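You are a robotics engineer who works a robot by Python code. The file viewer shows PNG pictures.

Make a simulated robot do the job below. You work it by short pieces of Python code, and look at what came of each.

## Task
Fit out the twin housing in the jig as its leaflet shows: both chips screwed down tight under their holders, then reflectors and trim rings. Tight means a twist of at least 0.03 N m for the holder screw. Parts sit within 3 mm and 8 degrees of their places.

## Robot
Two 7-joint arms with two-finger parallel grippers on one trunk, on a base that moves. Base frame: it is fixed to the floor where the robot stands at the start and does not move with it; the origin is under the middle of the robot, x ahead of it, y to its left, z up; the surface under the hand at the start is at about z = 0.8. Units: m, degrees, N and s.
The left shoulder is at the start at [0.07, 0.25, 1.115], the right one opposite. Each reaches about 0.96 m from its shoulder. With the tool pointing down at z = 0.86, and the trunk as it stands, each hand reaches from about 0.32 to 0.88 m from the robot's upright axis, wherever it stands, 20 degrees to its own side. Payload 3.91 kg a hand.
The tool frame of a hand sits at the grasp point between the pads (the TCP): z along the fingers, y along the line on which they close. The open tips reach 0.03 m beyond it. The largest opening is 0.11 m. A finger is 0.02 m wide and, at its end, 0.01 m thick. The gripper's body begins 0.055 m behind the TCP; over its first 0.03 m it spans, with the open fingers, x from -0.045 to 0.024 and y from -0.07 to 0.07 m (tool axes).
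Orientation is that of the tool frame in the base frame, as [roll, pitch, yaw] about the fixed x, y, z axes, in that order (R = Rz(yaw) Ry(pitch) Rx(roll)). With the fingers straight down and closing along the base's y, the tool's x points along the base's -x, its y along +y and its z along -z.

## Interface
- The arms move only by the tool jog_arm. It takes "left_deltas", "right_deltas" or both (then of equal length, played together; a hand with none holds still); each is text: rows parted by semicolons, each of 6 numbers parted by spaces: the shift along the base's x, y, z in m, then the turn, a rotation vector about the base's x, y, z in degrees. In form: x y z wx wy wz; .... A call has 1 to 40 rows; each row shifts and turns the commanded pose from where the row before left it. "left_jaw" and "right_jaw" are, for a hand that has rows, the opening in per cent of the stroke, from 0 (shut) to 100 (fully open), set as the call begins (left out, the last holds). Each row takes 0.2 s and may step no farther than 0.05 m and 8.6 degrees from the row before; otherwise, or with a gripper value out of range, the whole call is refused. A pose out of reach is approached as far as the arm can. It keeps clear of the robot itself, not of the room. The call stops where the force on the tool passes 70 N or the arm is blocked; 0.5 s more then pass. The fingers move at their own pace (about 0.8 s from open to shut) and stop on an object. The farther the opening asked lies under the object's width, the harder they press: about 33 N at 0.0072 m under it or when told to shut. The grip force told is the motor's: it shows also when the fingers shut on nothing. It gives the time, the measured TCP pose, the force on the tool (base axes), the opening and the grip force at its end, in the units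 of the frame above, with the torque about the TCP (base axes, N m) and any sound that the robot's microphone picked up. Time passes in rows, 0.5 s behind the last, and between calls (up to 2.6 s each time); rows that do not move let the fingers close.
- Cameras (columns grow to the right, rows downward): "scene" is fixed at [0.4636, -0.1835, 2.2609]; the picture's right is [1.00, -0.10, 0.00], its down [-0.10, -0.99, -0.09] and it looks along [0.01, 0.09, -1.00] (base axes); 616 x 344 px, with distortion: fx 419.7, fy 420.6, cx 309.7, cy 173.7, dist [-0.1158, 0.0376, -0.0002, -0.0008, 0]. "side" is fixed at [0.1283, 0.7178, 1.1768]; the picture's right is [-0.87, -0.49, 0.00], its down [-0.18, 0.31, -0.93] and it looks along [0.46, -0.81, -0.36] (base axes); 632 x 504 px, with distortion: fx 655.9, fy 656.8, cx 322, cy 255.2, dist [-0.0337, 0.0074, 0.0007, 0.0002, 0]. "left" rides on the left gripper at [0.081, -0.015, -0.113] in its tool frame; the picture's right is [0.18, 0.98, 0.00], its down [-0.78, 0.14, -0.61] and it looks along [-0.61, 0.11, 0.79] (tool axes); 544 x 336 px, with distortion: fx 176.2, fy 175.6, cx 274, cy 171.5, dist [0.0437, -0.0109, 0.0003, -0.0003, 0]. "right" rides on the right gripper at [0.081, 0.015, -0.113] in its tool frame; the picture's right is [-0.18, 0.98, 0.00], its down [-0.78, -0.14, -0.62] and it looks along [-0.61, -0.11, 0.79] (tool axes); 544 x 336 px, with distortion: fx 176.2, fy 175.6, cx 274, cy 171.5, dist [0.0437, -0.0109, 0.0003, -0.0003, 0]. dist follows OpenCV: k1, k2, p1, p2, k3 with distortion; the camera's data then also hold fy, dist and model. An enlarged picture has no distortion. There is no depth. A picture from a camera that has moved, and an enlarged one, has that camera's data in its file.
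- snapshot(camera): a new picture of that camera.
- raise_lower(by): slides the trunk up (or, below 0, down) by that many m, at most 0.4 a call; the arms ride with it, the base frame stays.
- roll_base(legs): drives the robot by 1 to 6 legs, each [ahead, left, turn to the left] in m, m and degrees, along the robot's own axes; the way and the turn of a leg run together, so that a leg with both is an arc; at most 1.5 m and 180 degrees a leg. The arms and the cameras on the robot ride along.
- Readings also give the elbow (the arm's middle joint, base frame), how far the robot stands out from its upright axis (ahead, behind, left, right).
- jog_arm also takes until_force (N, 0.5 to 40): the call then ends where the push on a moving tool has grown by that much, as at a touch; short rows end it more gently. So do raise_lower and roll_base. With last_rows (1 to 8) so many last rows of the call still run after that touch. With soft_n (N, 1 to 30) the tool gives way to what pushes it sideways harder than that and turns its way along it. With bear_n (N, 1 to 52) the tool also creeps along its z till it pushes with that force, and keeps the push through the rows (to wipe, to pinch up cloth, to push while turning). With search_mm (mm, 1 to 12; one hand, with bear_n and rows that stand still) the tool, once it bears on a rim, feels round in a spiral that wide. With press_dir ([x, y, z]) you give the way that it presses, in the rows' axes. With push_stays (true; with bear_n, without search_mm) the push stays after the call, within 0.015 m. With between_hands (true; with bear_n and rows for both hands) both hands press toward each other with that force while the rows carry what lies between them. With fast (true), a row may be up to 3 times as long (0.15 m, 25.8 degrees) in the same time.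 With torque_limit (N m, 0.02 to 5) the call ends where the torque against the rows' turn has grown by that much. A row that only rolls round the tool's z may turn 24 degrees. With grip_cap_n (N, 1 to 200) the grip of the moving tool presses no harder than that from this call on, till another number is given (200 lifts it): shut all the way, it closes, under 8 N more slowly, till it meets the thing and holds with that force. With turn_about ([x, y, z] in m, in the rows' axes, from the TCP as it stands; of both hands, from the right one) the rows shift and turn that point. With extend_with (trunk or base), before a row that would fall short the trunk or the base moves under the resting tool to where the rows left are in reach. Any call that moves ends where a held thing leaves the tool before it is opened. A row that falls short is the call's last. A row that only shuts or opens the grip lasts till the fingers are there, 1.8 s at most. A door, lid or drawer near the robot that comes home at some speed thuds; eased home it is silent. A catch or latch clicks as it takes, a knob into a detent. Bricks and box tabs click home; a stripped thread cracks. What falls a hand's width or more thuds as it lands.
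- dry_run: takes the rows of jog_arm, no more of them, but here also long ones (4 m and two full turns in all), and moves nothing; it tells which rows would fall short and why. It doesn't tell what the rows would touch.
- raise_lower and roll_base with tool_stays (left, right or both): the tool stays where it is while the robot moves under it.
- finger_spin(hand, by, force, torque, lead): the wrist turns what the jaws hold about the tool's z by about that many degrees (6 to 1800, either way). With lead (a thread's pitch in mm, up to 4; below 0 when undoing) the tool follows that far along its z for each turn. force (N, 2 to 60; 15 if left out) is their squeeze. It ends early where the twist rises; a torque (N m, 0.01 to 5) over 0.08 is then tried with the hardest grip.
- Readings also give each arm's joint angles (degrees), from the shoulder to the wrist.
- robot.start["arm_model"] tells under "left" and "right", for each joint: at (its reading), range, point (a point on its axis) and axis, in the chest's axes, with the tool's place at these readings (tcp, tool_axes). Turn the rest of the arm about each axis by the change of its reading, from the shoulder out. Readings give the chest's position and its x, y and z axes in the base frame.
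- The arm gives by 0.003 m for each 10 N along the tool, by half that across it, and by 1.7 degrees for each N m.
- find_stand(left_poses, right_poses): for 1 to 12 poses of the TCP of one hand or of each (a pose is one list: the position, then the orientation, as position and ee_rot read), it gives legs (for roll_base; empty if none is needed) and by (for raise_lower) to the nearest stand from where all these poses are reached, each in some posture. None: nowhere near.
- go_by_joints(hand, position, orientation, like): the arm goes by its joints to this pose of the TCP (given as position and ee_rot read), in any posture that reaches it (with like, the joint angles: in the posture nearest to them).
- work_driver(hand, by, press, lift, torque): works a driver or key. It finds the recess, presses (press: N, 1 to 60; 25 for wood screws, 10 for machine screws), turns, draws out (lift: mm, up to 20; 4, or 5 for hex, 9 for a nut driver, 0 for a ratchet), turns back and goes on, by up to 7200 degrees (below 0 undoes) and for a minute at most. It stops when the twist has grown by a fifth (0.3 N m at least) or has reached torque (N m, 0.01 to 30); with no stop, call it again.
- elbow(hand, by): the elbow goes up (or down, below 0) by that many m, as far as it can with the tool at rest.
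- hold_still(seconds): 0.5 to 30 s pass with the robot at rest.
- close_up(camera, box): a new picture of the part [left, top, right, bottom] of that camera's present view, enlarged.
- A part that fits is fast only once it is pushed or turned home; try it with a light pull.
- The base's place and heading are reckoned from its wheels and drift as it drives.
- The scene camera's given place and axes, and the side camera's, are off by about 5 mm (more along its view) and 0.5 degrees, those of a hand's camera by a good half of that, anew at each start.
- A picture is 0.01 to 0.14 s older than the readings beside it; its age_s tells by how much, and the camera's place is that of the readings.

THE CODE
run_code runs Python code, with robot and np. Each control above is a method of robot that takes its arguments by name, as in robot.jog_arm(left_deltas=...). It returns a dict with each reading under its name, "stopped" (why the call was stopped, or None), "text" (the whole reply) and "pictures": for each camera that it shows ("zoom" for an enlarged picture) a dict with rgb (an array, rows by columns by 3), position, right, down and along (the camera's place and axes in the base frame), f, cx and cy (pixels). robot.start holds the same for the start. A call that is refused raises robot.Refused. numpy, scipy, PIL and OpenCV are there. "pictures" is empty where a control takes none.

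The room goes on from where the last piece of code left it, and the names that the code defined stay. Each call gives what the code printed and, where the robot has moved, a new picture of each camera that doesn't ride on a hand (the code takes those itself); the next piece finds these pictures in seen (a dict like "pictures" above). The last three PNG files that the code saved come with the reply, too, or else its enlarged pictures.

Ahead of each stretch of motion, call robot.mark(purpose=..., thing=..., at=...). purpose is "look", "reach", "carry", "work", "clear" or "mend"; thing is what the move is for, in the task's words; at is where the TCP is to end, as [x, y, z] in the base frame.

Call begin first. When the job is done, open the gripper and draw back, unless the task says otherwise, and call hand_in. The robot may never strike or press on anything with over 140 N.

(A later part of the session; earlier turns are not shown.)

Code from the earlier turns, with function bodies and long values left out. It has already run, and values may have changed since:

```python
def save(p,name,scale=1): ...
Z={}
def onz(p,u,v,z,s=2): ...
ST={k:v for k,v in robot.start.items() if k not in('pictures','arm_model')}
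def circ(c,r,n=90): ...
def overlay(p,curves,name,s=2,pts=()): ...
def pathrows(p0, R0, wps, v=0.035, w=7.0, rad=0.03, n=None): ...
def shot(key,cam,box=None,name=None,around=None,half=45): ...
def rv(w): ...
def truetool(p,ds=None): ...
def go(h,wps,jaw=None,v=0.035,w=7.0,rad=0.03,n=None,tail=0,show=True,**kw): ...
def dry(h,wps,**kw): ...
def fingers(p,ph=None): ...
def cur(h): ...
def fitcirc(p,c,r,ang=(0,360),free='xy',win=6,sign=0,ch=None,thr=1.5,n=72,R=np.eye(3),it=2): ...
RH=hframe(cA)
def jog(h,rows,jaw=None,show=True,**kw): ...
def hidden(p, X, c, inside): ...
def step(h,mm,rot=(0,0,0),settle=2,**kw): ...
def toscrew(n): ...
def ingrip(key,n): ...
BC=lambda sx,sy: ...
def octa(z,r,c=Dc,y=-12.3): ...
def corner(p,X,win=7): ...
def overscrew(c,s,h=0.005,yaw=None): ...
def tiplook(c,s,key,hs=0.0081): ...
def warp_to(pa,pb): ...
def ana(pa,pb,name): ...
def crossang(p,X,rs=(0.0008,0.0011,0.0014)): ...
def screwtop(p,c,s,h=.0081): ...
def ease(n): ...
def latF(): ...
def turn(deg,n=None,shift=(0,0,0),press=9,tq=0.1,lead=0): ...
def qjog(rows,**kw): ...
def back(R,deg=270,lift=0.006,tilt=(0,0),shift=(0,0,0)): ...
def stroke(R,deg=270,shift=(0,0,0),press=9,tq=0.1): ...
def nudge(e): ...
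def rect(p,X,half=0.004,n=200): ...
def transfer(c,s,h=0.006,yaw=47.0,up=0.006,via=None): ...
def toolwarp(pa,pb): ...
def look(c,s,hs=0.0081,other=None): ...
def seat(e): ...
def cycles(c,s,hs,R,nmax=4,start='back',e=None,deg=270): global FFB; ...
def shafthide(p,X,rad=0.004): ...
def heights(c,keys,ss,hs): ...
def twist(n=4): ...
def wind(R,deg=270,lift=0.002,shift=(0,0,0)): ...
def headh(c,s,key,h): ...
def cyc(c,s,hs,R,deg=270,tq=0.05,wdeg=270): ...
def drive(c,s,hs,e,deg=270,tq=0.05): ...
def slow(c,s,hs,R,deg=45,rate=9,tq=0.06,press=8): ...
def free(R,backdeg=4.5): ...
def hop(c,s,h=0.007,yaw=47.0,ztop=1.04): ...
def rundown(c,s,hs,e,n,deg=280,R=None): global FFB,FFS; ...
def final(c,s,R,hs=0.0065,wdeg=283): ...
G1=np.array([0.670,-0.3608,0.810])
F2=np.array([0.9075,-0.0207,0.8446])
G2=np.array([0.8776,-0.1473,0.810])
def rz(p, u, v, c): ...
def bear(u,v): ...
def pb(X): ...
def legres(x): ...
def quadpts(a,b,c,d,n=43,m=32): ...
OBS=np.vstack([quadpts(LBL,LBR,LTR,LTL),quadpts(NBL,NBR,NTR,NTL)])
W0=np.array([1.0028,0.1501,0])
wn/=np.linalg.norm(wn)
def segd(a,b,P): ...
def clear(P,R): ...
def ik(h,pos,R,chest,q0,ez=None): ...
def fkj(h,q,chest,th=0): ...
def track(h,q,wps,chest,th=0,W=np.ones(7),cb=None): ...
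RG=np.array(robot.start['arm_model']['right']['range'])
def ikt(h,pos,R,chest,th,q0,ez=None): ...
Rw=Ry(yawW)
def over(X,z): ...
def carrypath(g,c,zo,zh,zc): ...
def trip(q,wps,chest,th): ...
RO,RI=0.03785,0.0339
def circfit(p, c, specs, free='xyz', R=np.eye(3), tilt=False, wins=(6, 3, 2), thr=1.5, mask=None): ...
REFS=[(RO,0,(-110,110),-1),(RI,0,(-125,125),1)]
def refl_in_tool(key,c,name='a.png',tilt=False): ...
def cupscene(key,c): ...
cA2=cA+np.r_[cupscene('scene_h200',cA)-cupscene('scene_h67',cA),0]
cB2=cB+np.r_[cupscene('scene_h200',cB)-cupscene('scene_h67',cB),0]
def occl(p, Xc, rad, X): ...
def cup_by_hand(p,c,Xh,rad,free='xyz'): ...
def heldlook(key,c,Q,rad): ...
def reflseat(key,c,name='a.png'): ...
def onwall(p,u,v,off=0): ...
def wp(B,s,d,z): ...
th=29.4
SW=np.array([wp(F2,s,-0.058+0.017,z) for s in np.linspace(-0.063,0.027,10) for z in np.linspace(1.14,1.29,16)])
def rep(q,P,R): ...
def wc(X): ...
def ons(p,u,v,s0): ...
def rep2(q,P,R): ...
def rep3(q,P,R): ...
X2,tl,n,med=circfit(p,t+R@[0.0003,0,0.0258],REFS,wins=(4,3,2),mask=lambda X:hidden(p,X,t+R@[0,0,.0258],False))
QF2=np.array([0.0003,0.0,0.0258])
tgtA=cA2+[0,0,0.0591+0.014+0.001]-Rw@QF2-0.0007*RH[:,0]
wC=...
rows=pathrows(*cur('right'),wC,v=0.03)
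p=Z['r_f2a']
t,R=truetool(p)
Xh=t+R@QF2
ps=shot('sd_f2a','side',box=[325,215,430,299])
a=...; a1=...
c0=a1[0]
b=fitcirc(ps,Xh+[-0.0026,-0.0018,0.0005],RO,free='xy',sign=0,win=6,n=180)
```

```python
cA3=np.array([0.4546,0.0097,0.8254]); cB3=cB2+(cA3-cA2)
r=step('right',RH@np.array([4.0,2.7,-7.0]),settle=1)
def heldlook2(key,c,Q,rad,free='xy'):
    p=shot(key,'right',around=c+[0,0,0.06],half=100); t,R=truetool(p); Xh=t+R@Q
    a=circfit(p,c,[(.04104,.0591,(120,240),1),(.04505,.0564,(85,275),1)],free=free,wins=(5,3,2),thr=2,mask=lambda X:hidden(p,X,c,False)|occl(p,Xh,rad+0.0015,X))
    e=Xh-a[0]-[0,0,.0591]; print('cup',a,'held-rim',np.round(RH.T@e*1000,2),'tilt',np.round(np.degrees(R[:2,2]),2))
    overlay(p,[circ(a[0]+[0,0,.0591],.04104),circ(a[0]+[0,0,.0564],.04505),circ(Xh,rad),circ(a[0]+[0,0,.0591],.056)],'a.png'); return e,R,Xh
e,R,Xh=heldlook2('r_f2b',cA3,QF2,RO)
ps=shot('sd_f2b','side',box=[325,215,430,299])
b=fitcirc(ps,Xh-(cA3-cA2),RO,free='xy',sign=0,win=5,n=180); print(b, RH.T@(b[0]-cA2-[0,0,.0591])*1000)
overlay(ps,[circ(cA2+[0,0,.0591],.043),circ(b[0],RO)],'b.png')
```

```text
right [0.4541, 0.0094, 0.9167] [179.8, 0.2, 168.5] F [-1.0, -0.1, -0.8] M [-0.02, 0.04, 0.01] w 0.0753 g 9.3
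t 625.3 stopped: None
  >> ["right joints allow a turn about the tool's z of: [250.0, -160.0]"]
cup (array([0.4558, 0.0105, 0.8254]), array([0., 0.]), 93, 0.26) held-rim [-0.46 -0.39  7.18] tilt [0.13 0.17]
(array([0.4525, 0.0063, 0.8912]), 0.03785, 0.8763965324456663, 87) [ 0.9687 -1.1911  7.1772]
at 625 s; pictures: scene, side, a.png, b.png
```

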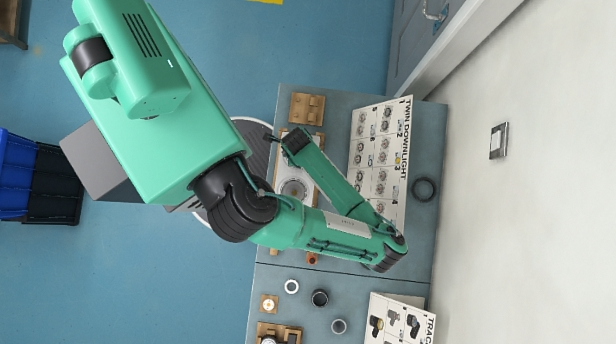

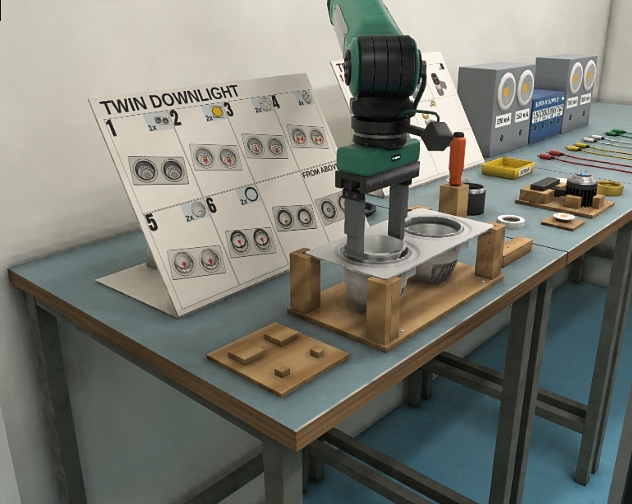

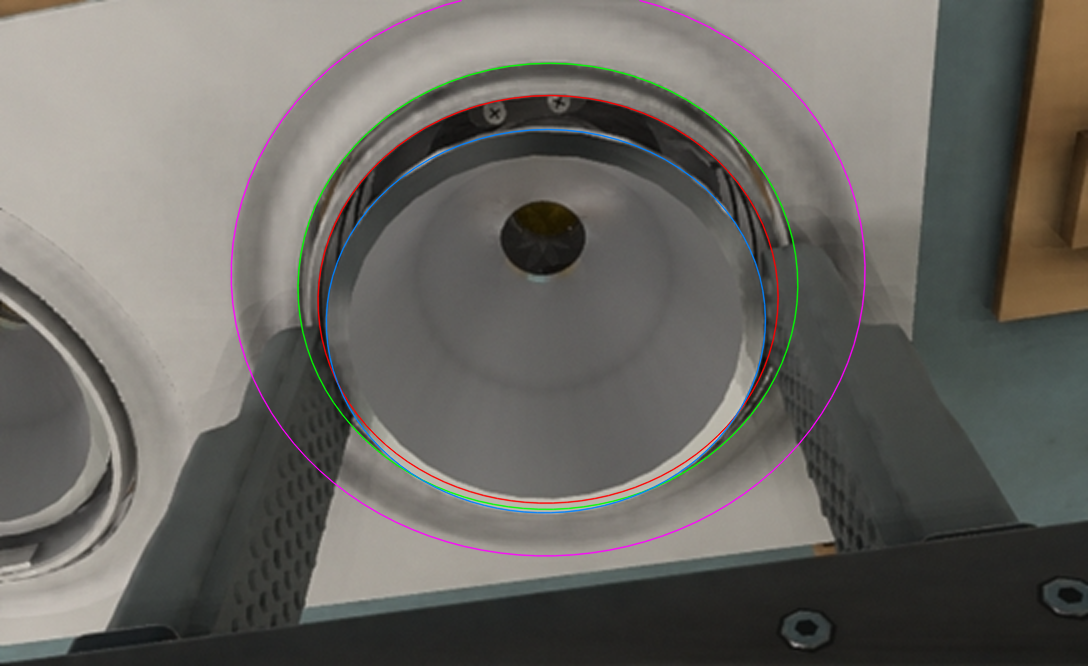

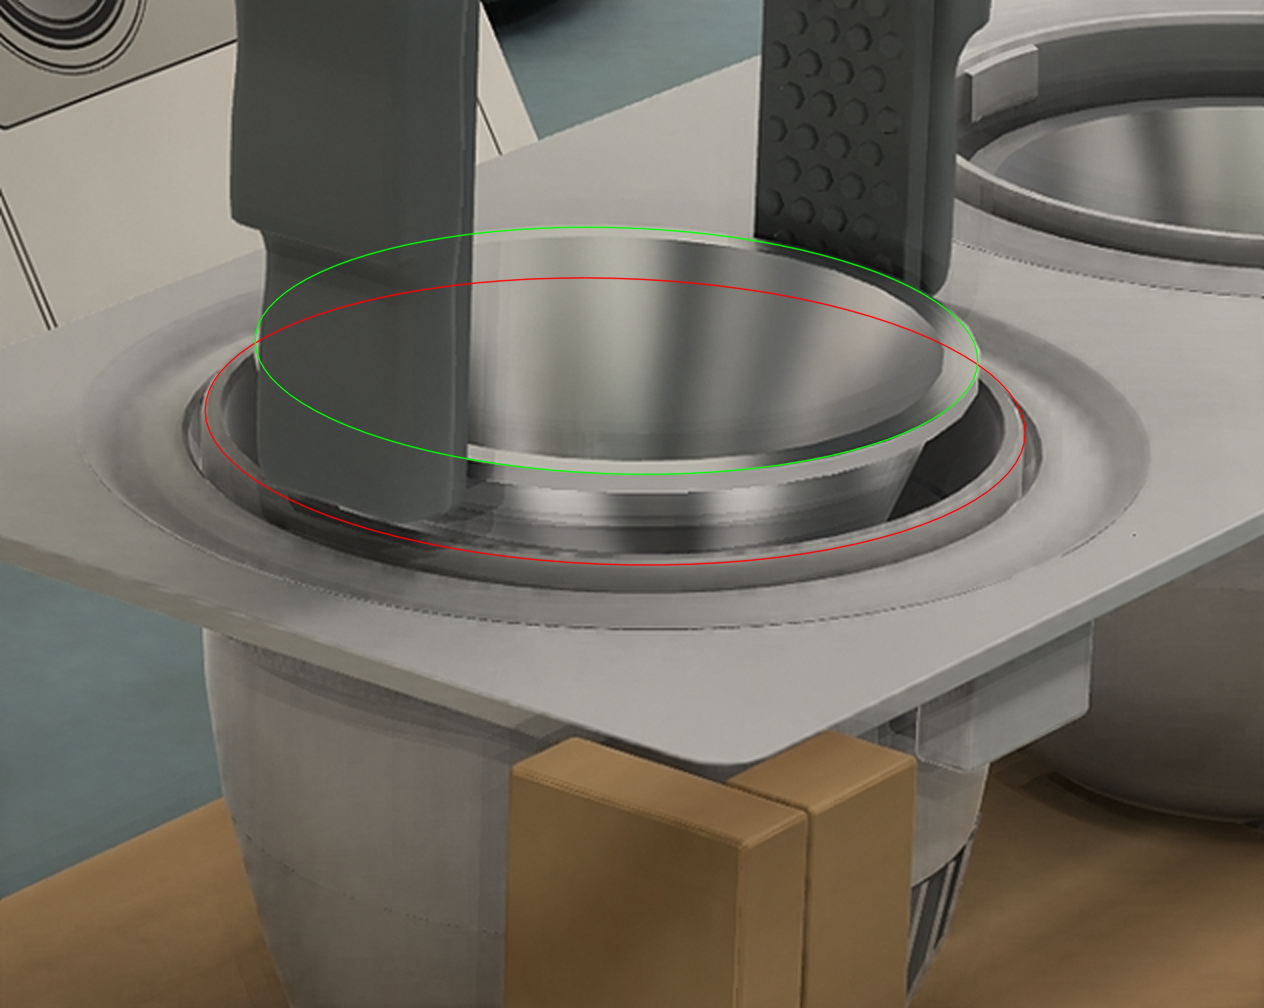

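```python
r=step('right',RH@np.array([0.0,0.3,-2.0]),settle=1)
robot.mark(purpose='clear',thing='reflector',at=[float(x) for x in np.array(ST['right_position'])])
r=jog('right',[[0]*6]*2,jaw=0.083)
print(r['text'][-300:])
cA4=np.array([0.4555,0.0103,0.8250])
p=shot('r_f2s','right',around=cA4+[0,0,0.05],half=85,name='a.png')
ps=shot('sd_f2s','side',box=[325,195,475,315],name='b.png')
```

```text
right [0.4547, 0.0085, 0.9159] [179.8, 0.2, 168.5] F [0.1, 0.5, 0.1] M [0.0, 0.01, 0.01] w 0.0753 g 10.2
t 626.0 stopped: None
  >> ["right joints allow a turn about the tool's z of: [250.0, -160.0]"]
right [0.4549, 0.0089, 0.9158] [179.8, 0.2, 168.5] F [0.3, 0.3, -0.2] M [-0.01, -0.02, -0.03] w 0.0831 g 0.1
t 626.8 stopped: None
  >> ["right joints allow a turn about the tool's z of: [250.0, -160.0]"]
 about the tool's z of: [250.0, -160.0]
trunk travel left (down, up): [-0.883, 0.057]
robot x, y, heading: [0.1536, 0.0133, 29.4]
stands out: [0.554, 0.29, 0.623, 0.582]
chest position: [0.1579, 0.0169, 1.449]
chest axes: [[0.8722, 0.4891, -0.0031], [-0.4891, 0.8722, -0.0003], [0.0025, 0.0017, 1.0]]
at 627 s; pictures: scene, side, a.png, b.png
```

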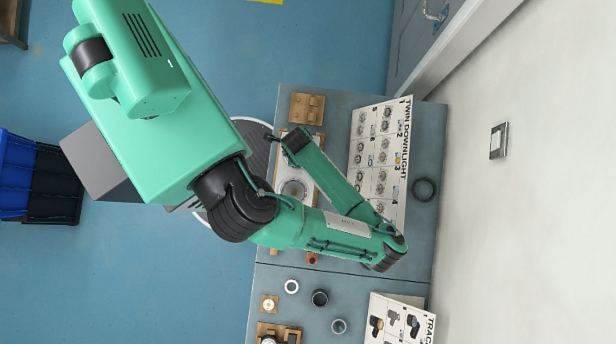

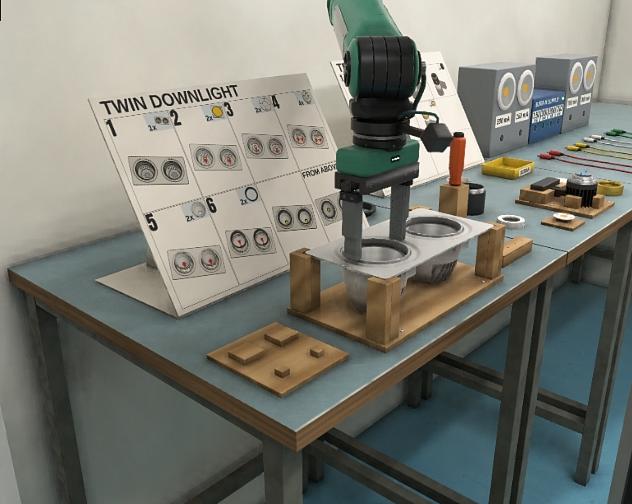

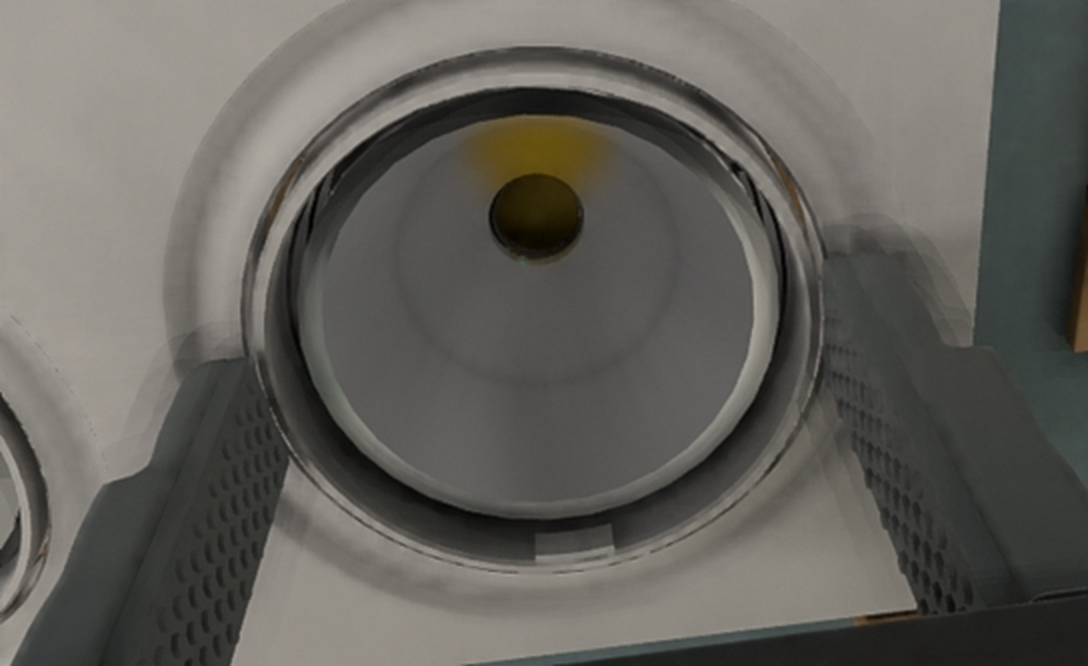

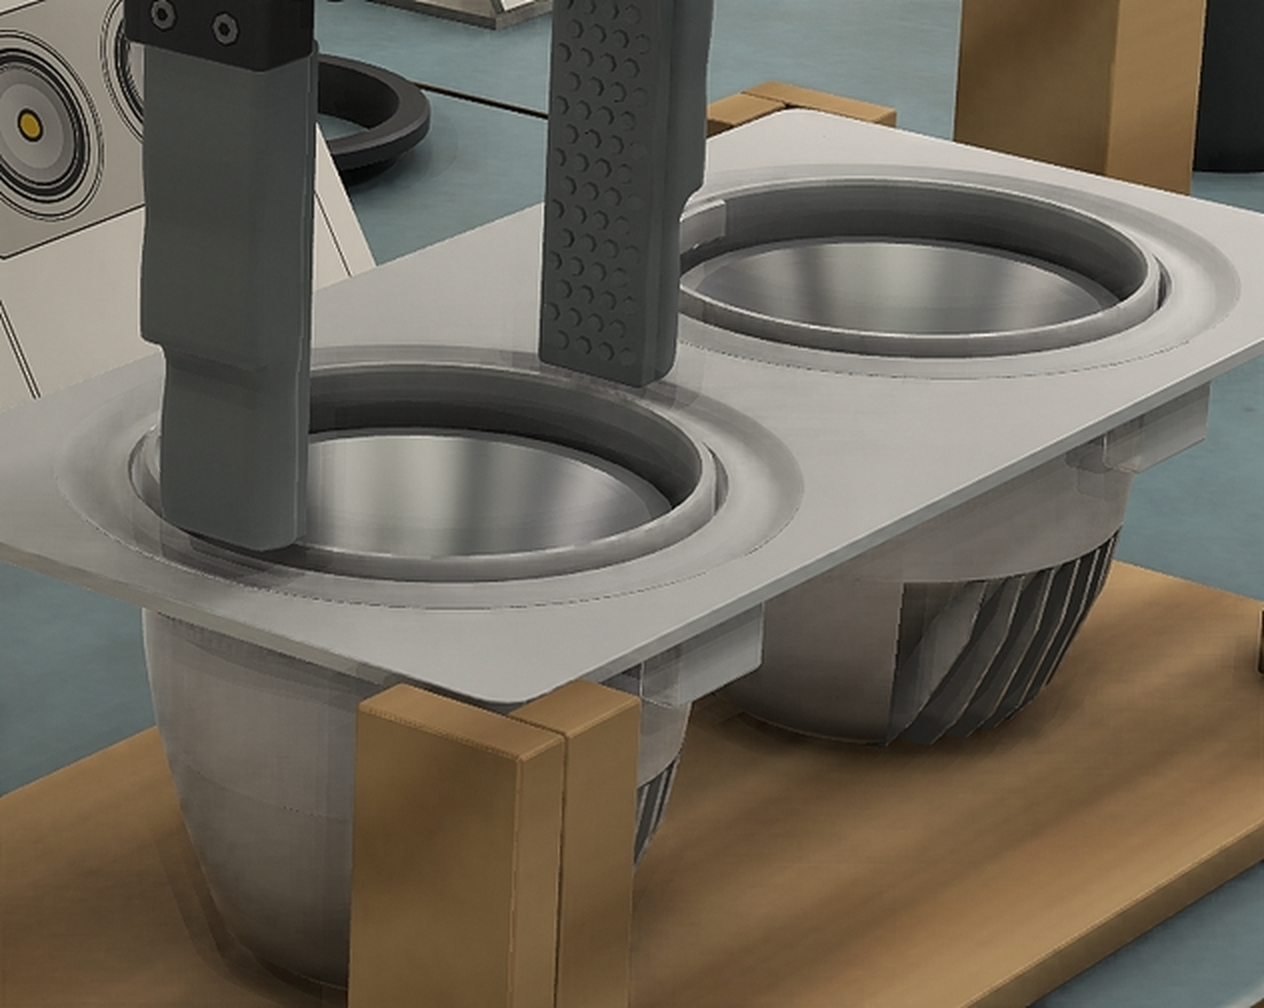

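```python
p=Z['r_f2s']
a=circfit(p,cA4,[(.04104,.0591,(115,245),1),(.04505,.0564,(70,290),1)],wins=(5,3,2),thr=2,mask=lambda X:hidden(p,X,cA4,False)); cc=a[0]; print('cup',a)
b=circfit(p,cc+[0,0,.0506],[(RO,0,(-80,80),-1),(RI,0,(-110,110),1),(RI,0,(140,220),-1)],wins=(8,3,2),mask=lambda X:hidden(p,X,cc,True)); print('flange',np.round(RH.T@(b[0]-cc)*1000,2),b[1:])
bt=circfit(p,b[0],[(RO,0,(-80,80),-1),(RI,0,(-110,110),1),(RI,0,(140,220),-1)],wins=(3,2),tilt=True,mask=lambda X:hidden(p,X,cc,True)); print('flange tilt',np.round(RH.T@(bt[0]-cc)*1000,2),bt[1:])
h=circfit(p,cc+[0,0,.0064],[(.009,0,(90,270),1)],free='xy',wins=(10,3,2)); print('hole',np.round(RH.T@(h[0]-cc)*1000,2),h[2:])
overlay(p,[circ(cc+[0,0,.0591],.04104),circ(cc+[0,0,.0564],.04505),circ(b[0],RO),circ(b[0],RI),circ(h[0],.009)],'a.png')
# ring 2 from the earlier hand picture
pr=Z['r_d1z']
for c_ in [G2+[0.004,0.003,0.002]]:
    g=circfit(pr,c_,[(.0434,0,(-60,60),1),(.0363,0,(110,250),1)],wins=(8,3,2)); print(g,wc(g[0]))
overlay(pr,[circ(g[0],.0434),circ(g[0],.0363)],'b.png'); print(G2,G1)
```

```text
cup (array([0.455 , 0.0093, 0.8262]), array([0., 0.]), 92, 0.31)
flange [-0.25  0.15 49.78] (array([0., 0.]), 146, 0.19)
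flange tilt [-0.24  0.17 49.77] (array([-0.1062,  0.0356]), 146, 0.21)
hole [-0.11  0.07  6.4 ] (60, 0.12)
(array([ 0.883 , -0.1471,  0.8097]), array([0., 0.]), 51, 0.2) [-128.7   -1.9  809.7]
[ 0.8776 -0.1473  0.81  ] [ 0.67   -0.3608  0.81  ]
at 627 s; pictures: a.png, b.png
```

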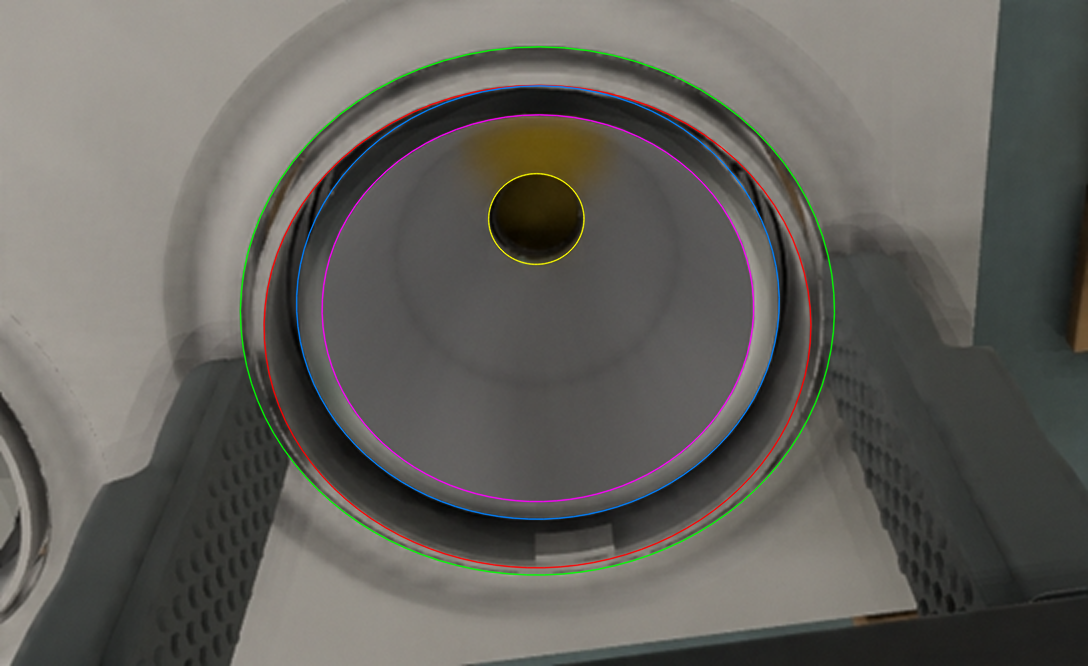

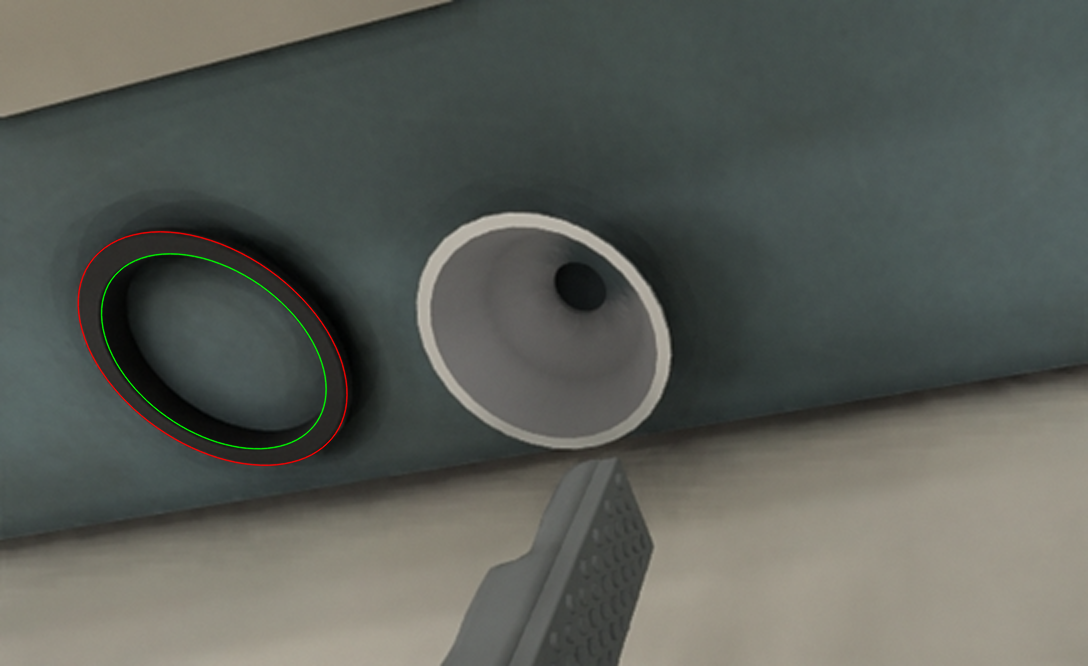

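```python
G2o=np.array([0.8806,-0.1462,0.8106]); print(wc(G2o))
t,R=cur('right')
wG=[(over(t,0.955),Rw),(wp(G2o,0.04,0.24,1.10),Rw),(wp(G2o,0.005,0.16,1.135),Rw),(wp(G2o,-0.008,0.07,1.11),Rw),(wp(G2o,-0.008,0.012,1.0),Rw)]
wG2=[(wp(G2o,-0.006,0.004,0.97),Rw),(wp(G2o,0,0.002,0.88),Rw),(wp(G2o,0,0.0,0.852),Rw)]
dry('right',wG+wG2+[(over(G2o,0.837),Rw)])
log=[]
def rep4(q,P,R):
    c_=clear(P,R); sw=min(segd(P[3],P[5],SW)-0.05,segd(P[5],P[7]+R@[0,0,-.1],SW)-0.05); mg=np.minimum(q-RG[:,0],RG[:,1]-q)
    tip=min(np.linalg.norm(OBS-(P[7]+R@[0,s_*0.055,0.025]),axis=1).min()-0.012 for s_ in(-1,0,1))
    log.append([c_['up']*1e3,c_['fore']*1e3,c_['hand']*1e3,c_['cam']*1e3,sw*1e3,tip*1e3,mg.min(),((W0-P[3])@wn-0.06)*1000])
chest=np.array(ST['chest position'])
q_=track('right',ST['right_joint angles'],wG+wG2+[(over(G2o,0.837),Rw)],chest,th,cb=rep4); print(q_,'up fore hand cam sw tip lim elbowwall', np.min(log,0).round()); print(fkj('right',q_,chest,th)[0][3], ST['right_joint angles'],ST['right_elbow'])
```

```text
[-128.3    0.6  810.6]
every row is in reach
[  51.2483   49.52    -95.099    59.6125  -95.804    47.8072 -125.2814] up fore hand cam sw tip lim elbowwall [119.  32.  67.   9.  34.  23.  12. 164.]
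[ 0.6672 -0.3174  1.277 ] [42.6, 42.4, -106.1, 123.6, -148.3, 75.4, -44.3] [0.6392, -0.2898, 1.2179]
at 627 s; pictures: scene, side
```

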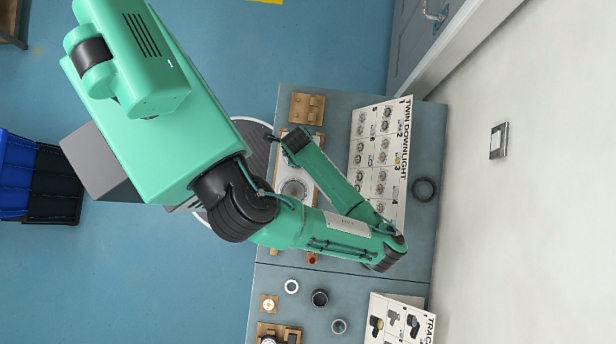

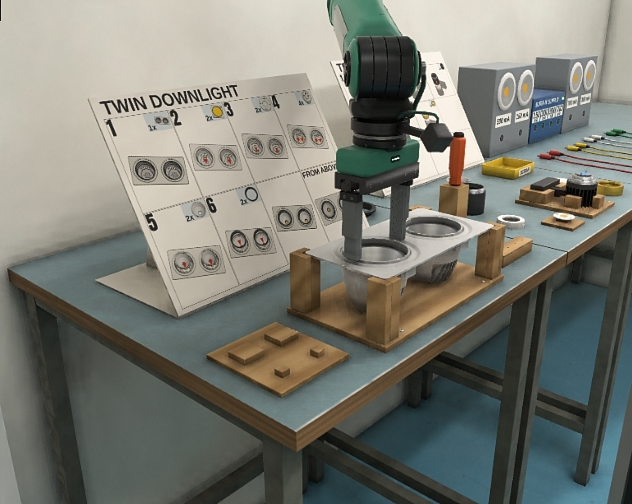

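```python
robot.mark(purpose='reach',thing='trim ring',at=[float(x) for x in over(G2o,0.837)])
wG=[(over(t,0.955),Rw),(wp(G2o,0.04,0.24,1.105),Rw),(wp(G2o,0.005,0.16,1.14),Rw),(wp(G2o,-0.008,0.07,1.115),Rw),(wp(G2o,-0.008,0.012,1.005),Rw)]
r=go('right',wG,jaw=0.100,v=0.035)
log=[]; chest=np.array(ST['chest position'])
q_=track('right',ST['right_joint angles'],wG2+[(over(G2o,0.837),Rw)],chest,th,cb=rep4); print(q_,'up fore hand cam sw tip lim elbowwall', np.min(log,0).round()); print(fkj('right',q_,chest,th)[0][3], ST['right_joint angles'],ST['right_elbow'])
RINGS=[(.0434,0,(-60,60),1),(.0363,0,(110,250),1)]
p=shot('r_g2a','right',around=G2o,half=70); g=circfit(p,G2o,RINGS,wins=(8,3,2),mask=lambda X:hidden(p,X,G2o,False)); print(g,wc(g[0]))
overlay(p,[circ(g[0],.0434),circ(g[0],.0363)],'a.png')
p2=shot('sc_g2a','scene',box=[330,100,570,300],name='b.png')
```

```text
right [0.8675, -0.1515, 1.0038] [179.9, -0.1, 168.0] F [0.1, -0.2, -0.4] M [0.01, 0.05, -0.01] w 0.1006 g 0.1
t 631.7 stopped: None
  >> ["right joints allow a turn about the tool's z of: [290.0, -50.0]"]
true [ 0.8673 -0.1514  1.0034] err mm [ 0.12  0.2  -1.63] deg [ 0.11  0.07 -0.17]
[  51.7822   50.0689  -95.6007   60.6657  -95.9253   47.9194 -124.6535] up fore hand cam sw tip lim elbowwall [163.  33.  69.   9.  34. 128.  47. 163.]
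[ 0.6688 -0.32    1.2765] [64.8, 66.7, -93.9, 88.0, -99.8, 62.6, -114.7] [0.6496, -0.4027, 1.3674]
(array([ 0.8806, -0.1463,  0.8094]), array([0., 0.]), 74, 0.64) [-128.4    0.6  809.4]
at 632 s; pictures: scene, side, a.png, b.png
```

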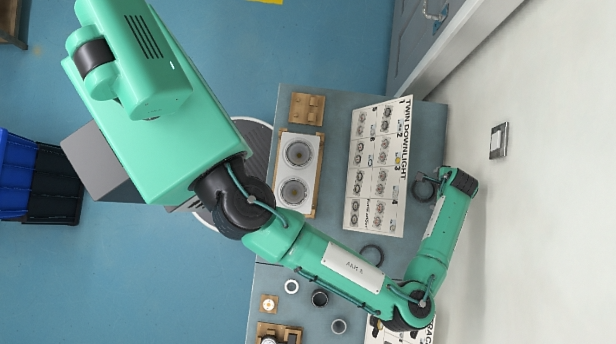

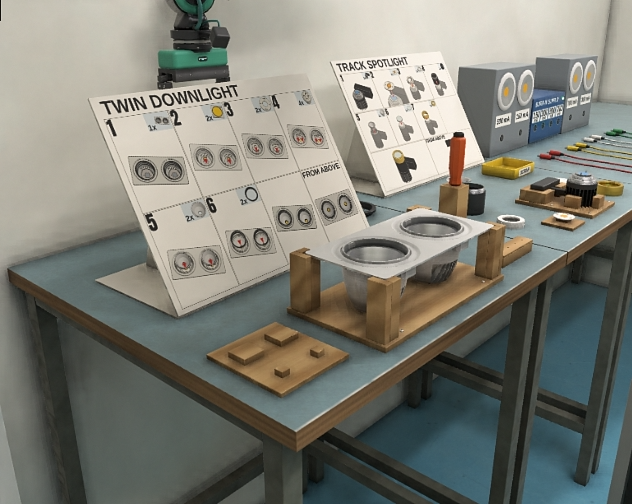

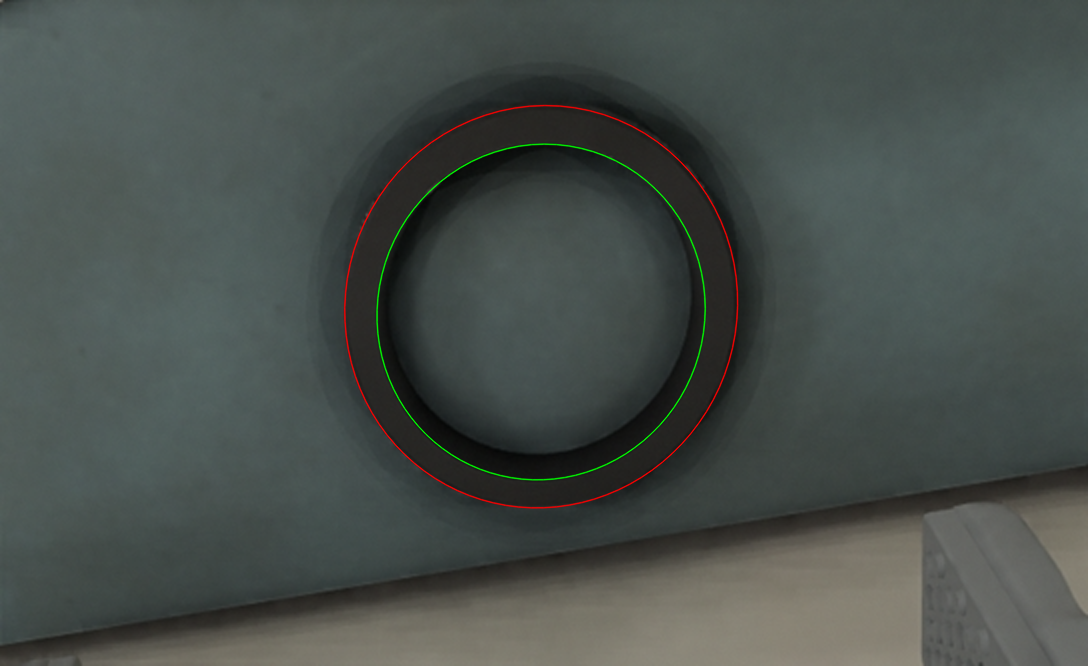

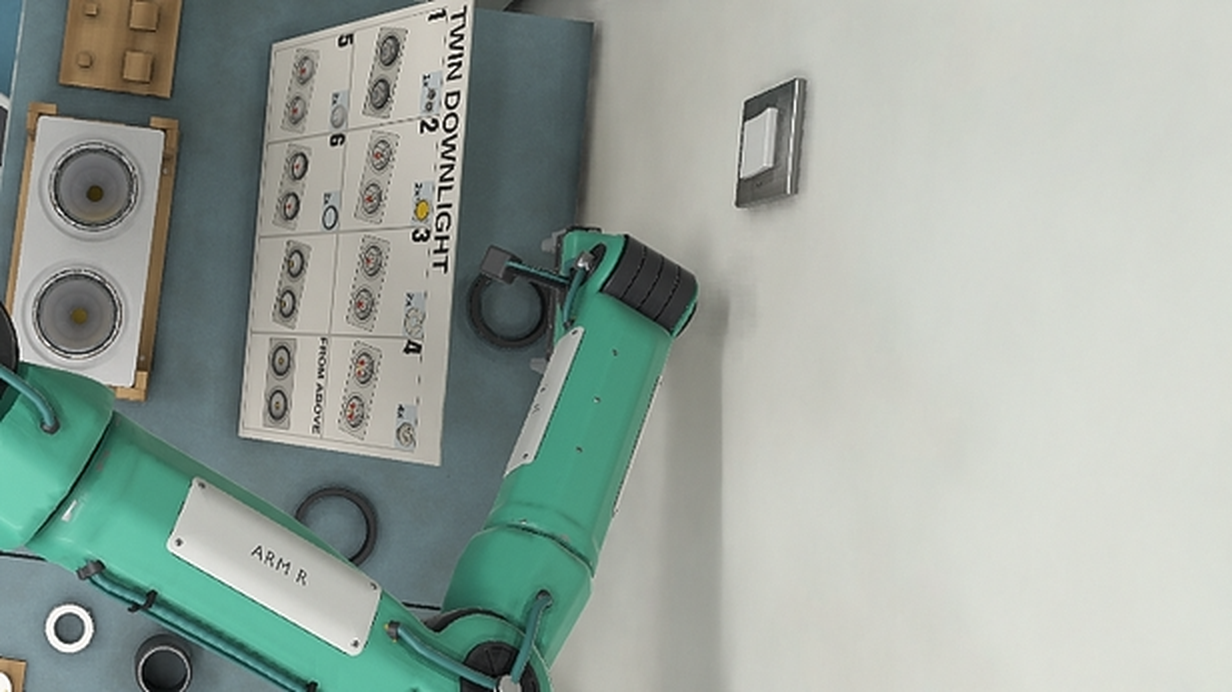

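```python
print('cam',wc(onz(p2,480,270,1.12)),'leaflet',wc(onz(p2,453,270,1.064)),'wrist',wc(onz(p2,698,300,1.195)),wc(cur('right')[0]))
gap=wc(onz(p2,453,270,1.064))[1]-wc(onz(p2,480,270,1.12))[1]; print('gap',gap)
if gap>2:
    r=go('right',[(wp(G2o,-0.006,0.003,0.975),Rw),(wp(G2o,0,0.001,0.88),Rw),(wp(G2o,0,0.0,0.851),Rw)],v=0.025,tail=1)
    def ring_in_tool(key,c,name='a.png',tilt=False,wins=(8,3,2)):
        p=shot(key,'right',around=c,half=110); t,R=truetool(p)
        X,tl,n,med=circfit(p,c,[(.0434,0,(-70,70),1),(.0363,0,(-110,110),1),(.0434,0,(130,230),-1)],wins=wins,tilt=tilt,mask=lambda X:hidden(p,X,c,False)); q=R.T@(X-t)
        print('ring',np.round(X,4),'in tool',np.round(q*1000,2),'tilt',tl.round(1),'n',n,med,'hand tilt',np.round(np.degrees(R[:2,2]),2))
        Rt=rv(np.radians([*tl,0])); overlay(p,[X+(circ([0,0,0],r))@Rt.T for r in(.0434,.0363)]+fingers(p),name); return X,q,t,R
    X,q,t,R=ring_in_tool('r_g2h',G2o); save(Z['r_g2h'],'b.png',2); print(ST['right_elbow'])
```

```text
cam [-127.6  117.6 1120. ] leaflet [-124.4  127.1 1064. ] wrist [-138.9  -33.3 1195. ] [-136.1   12.6 1003.4]
gap 9.5
right [0.879, -0.1466, 0.8532] [179.9, -0.1, 167.9] F [-0.7, 0.5, 0.1] M [-0.02, 0.0, 0.01] w 0.1006 g 0.0
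t 634.0 stopped: None
  >> ["right joints allow a turn about the tool's z of: [300.0, -50.0]"]
true [ 0.8797 -0.1462  0.8521] err mm [-0.93  0.05  1.1 ] deg [ 0.13  0.09 -0.2 ]
ring [ 0.8818 -0.1455  0.8103] in tool [-1.63  0.48 41.49] tilt [0. 0.] n 124 0.98 hand tilt [-0.1   0.14]
[0.6648, -0.3361, 1.2885]
at 634 s; pictures: scene, side, a.png, b.png
```

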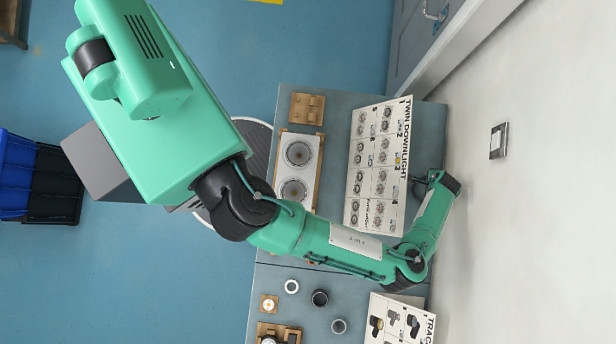

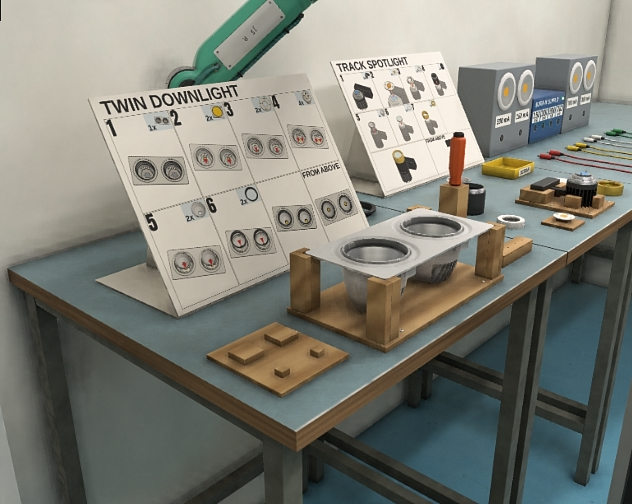

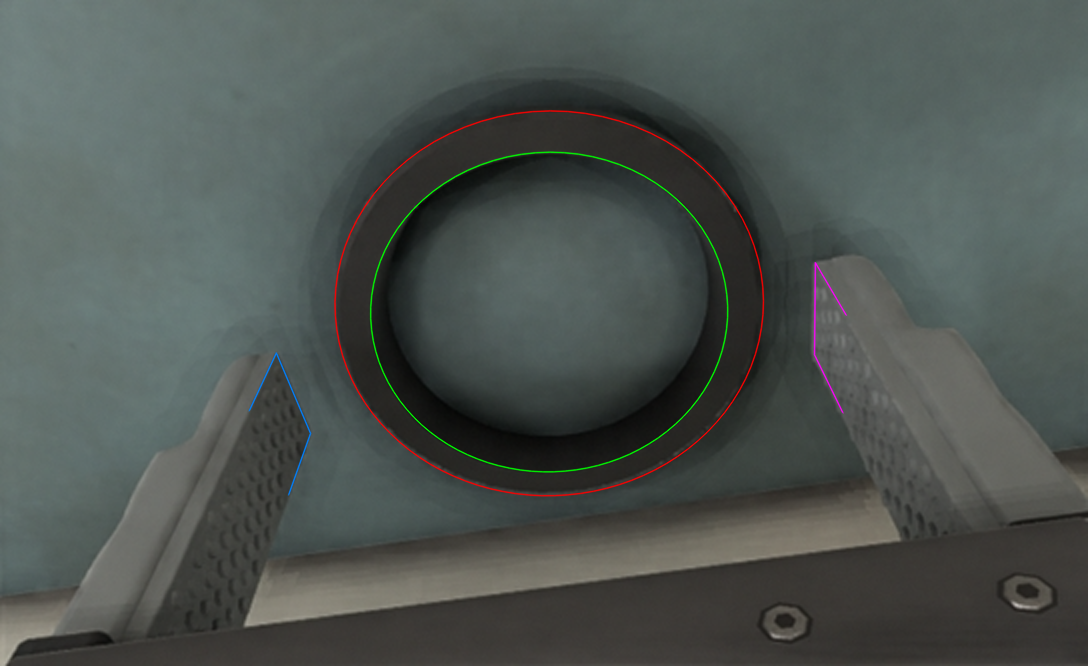

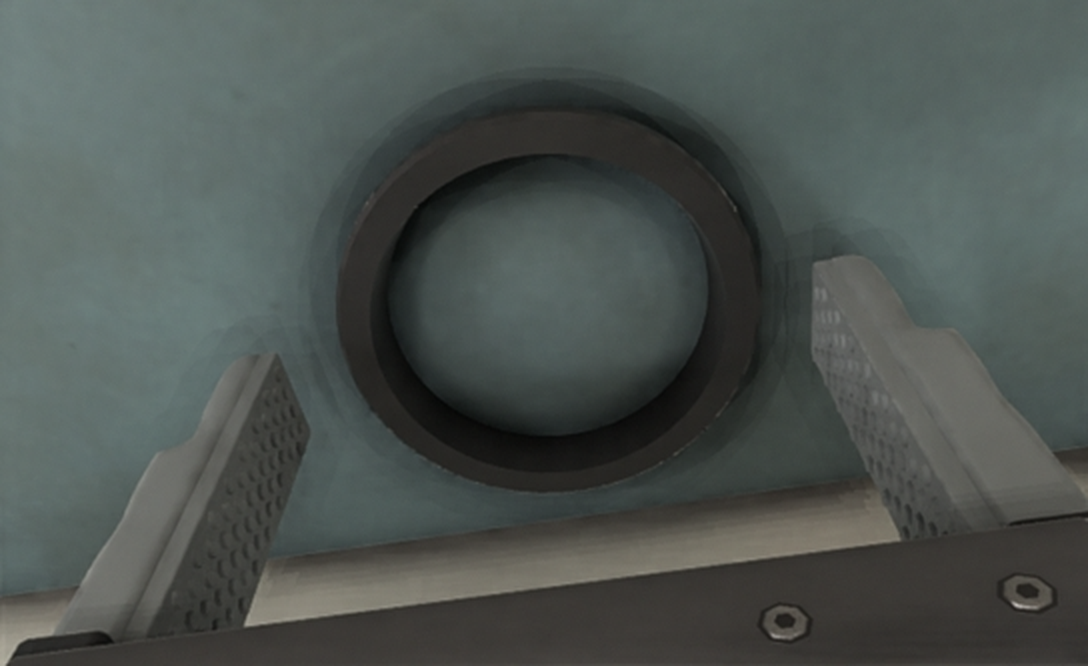

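```python
p=Z['r_g2h']
for z,r0,sg in((0.8106,.0432,1),(0.8106,.0363,1),(0.798,.0345,-1)):
    a=fitcirc(p,over(X,z),r0,free='xyr',sign=sg,win=4,n=180); print(z,a)
r=step('right',R@(q-[0,0,0.026])*1000,settle=1)
X,q,t,R=ring_in_tool('r_g2g',X,wins=(5,3,2))
```

```text
0.8106 (array([ 0.8813, -0.1456,  0.8106]), np.float64(0.04265465135232537), 0.6736068936811114, 121)
0.8106 (array([ 0.8819, -0.1457,  0.8106]), np.float64(0.03616966286670837), 0.18375328820288944, 146)
0.798 (array([ 0.8823, -0.1458,  0.798 ]), np.float64(0.03432794556831186), 0.25149675971217744, 122)
right [0.8809, -0.1466, 0.8377] [179.9, -0.1, 167.9] F [-0.5, 0.6, 0.3] M [0.0, 0.0, -0.03] w 0.1006 g 0.0
t 635.4 stopped: None
  >> ["right joints allow a turn about the tool's z of: [300.0, -40.0]"]
ring [ 0.8817 -0.1476  0.8098] in tool [ 0.32  0.47 26.31] tilt [0. 0.] n 113 0.58 hand tilt [-0.08  0.11]
at 635 s; pictures: scene, side, a.png
```

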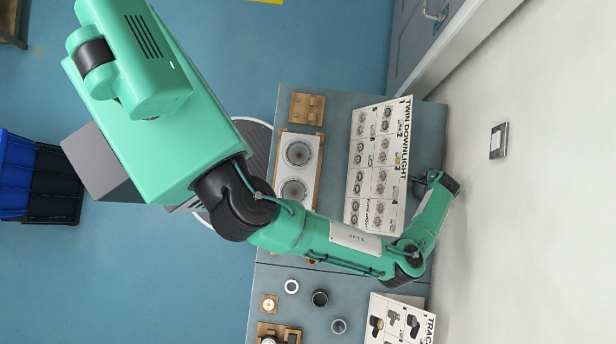

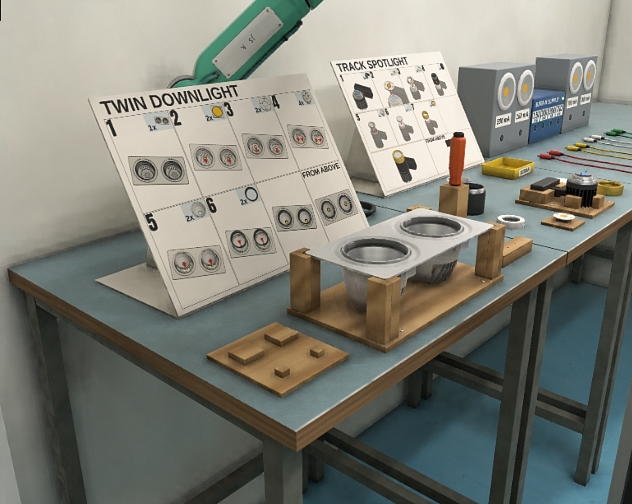

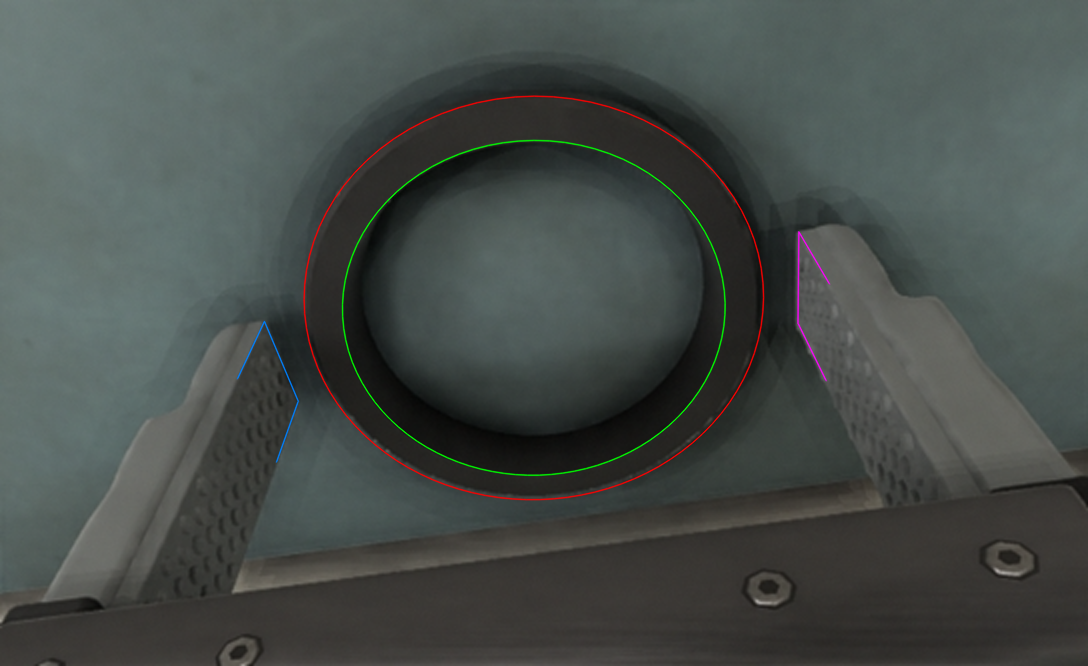

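```python
r=jog('right',[[0]*6]*2,jaw=0.076,grip_cap_n=14)
def ring2(key,c,name='a.png',tilt=False,wins=(5,3,2),p=None):
    p=p or shot(key,'right',around=c,half=110); t,R=truetool(p)
    X,tl,n,med=circfit(p,c,[(.0362,0,(-130,130),1),(.0343,-.0126,(-110,110),-1)],wins=wins,tilt=tilt,mask=lambda X:hidden(p,X,c,False)); q=R.T@(X-t)
    print('ring',np.round(X,4),'in tool',np.round(q*1000,2),'tilt',tl.round(1),'n',n,med,'hand tilt',np.round(np.degrees(R[:2,2]),2))
    Rt=rv(np.radians([*tl,0])); overlay(p,[X+(circ([0,0,0],r))@Rt.T for r in(.043,.0362)]+[X+circ([0,0,-.0126],.0343)@Rt.T]+fingers(p),name); return X,q,t,R
X,q,t,R=ring2('r_g2c',X); QG=q.copy()
ring2('x',X,tilt=True,p=Z['r_g2c'],name='b.png')
cA5=np.array([0.4551,0.0097,0.8255])
tgt=cA5+[0,0,0.0591+0.004+0.0086+0.006]-Rw@QG; print(tgt)
wC=[(wp(G2o,0,0.001,0.88),Rw),(wp(G2o,-0.006,0.003,0.98),Rw),(wp(G2o,-0.008,0.03,1.05),Rw),(wp(G2o,-0.005,0.055,1.14),Rw),(wp(G2o,0.02,0.19,1.148),Rw),(over(tgt,0.985),Rw),(tgt,Rw)]
dry('right',wC); log=[]
def rep5(q,P,R):
    rep4(q,P,R); log[-1].append(1e3*(min(np.linalg.norm(OBS-x,axis=1).min() for x in circ(P[7]-[0,0,0.034],.04)[::10])-0.006))
q_=track('right',ST['right_joint angles'],wC,chest,th,cb=rep5); print(q_,'up fore hand cam sw tip lim elbowwall ring', np.min(log,0).round())
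```

```text
right [0.8813, -0.1476, 0.8378] [-180.0, -0.1, 167.9] F [0.0, 0.4, 0.5] M [0.01, -0.01, -0.03] w 0.0862 g 11.7
t 636.8 stopped: None
  >> ["right joints allow a turn about the tool's z of: [300.0, -40.0]"]
ring [ 0.8813 -0.147   0.8102] in tool [ 0.11 -0.18 26.21] tilt [0. 0.] n 140 0.58 hand tilt [-0.06 -0.04]
ring [ 0.8814 -0.1472  0.8101] in tool [ 0.02 -0.34 26.35] tilt [ 0.4 -0.2] n 140 0.57 hand tilt [-0.06 -0.04]
[0.4552 0.0099 0.9294]
every row is in reach
[  44.0471   42.7153 -106.0768  125.4152 -146.5371   76.5291  -43.5965] up fore hand cam sw tip lim elbowwall ring [117.  38.  70.  10.  33.  43.   8. 164.  35.]
at 637 s; pictures: scene, side, a.png, b.png
```

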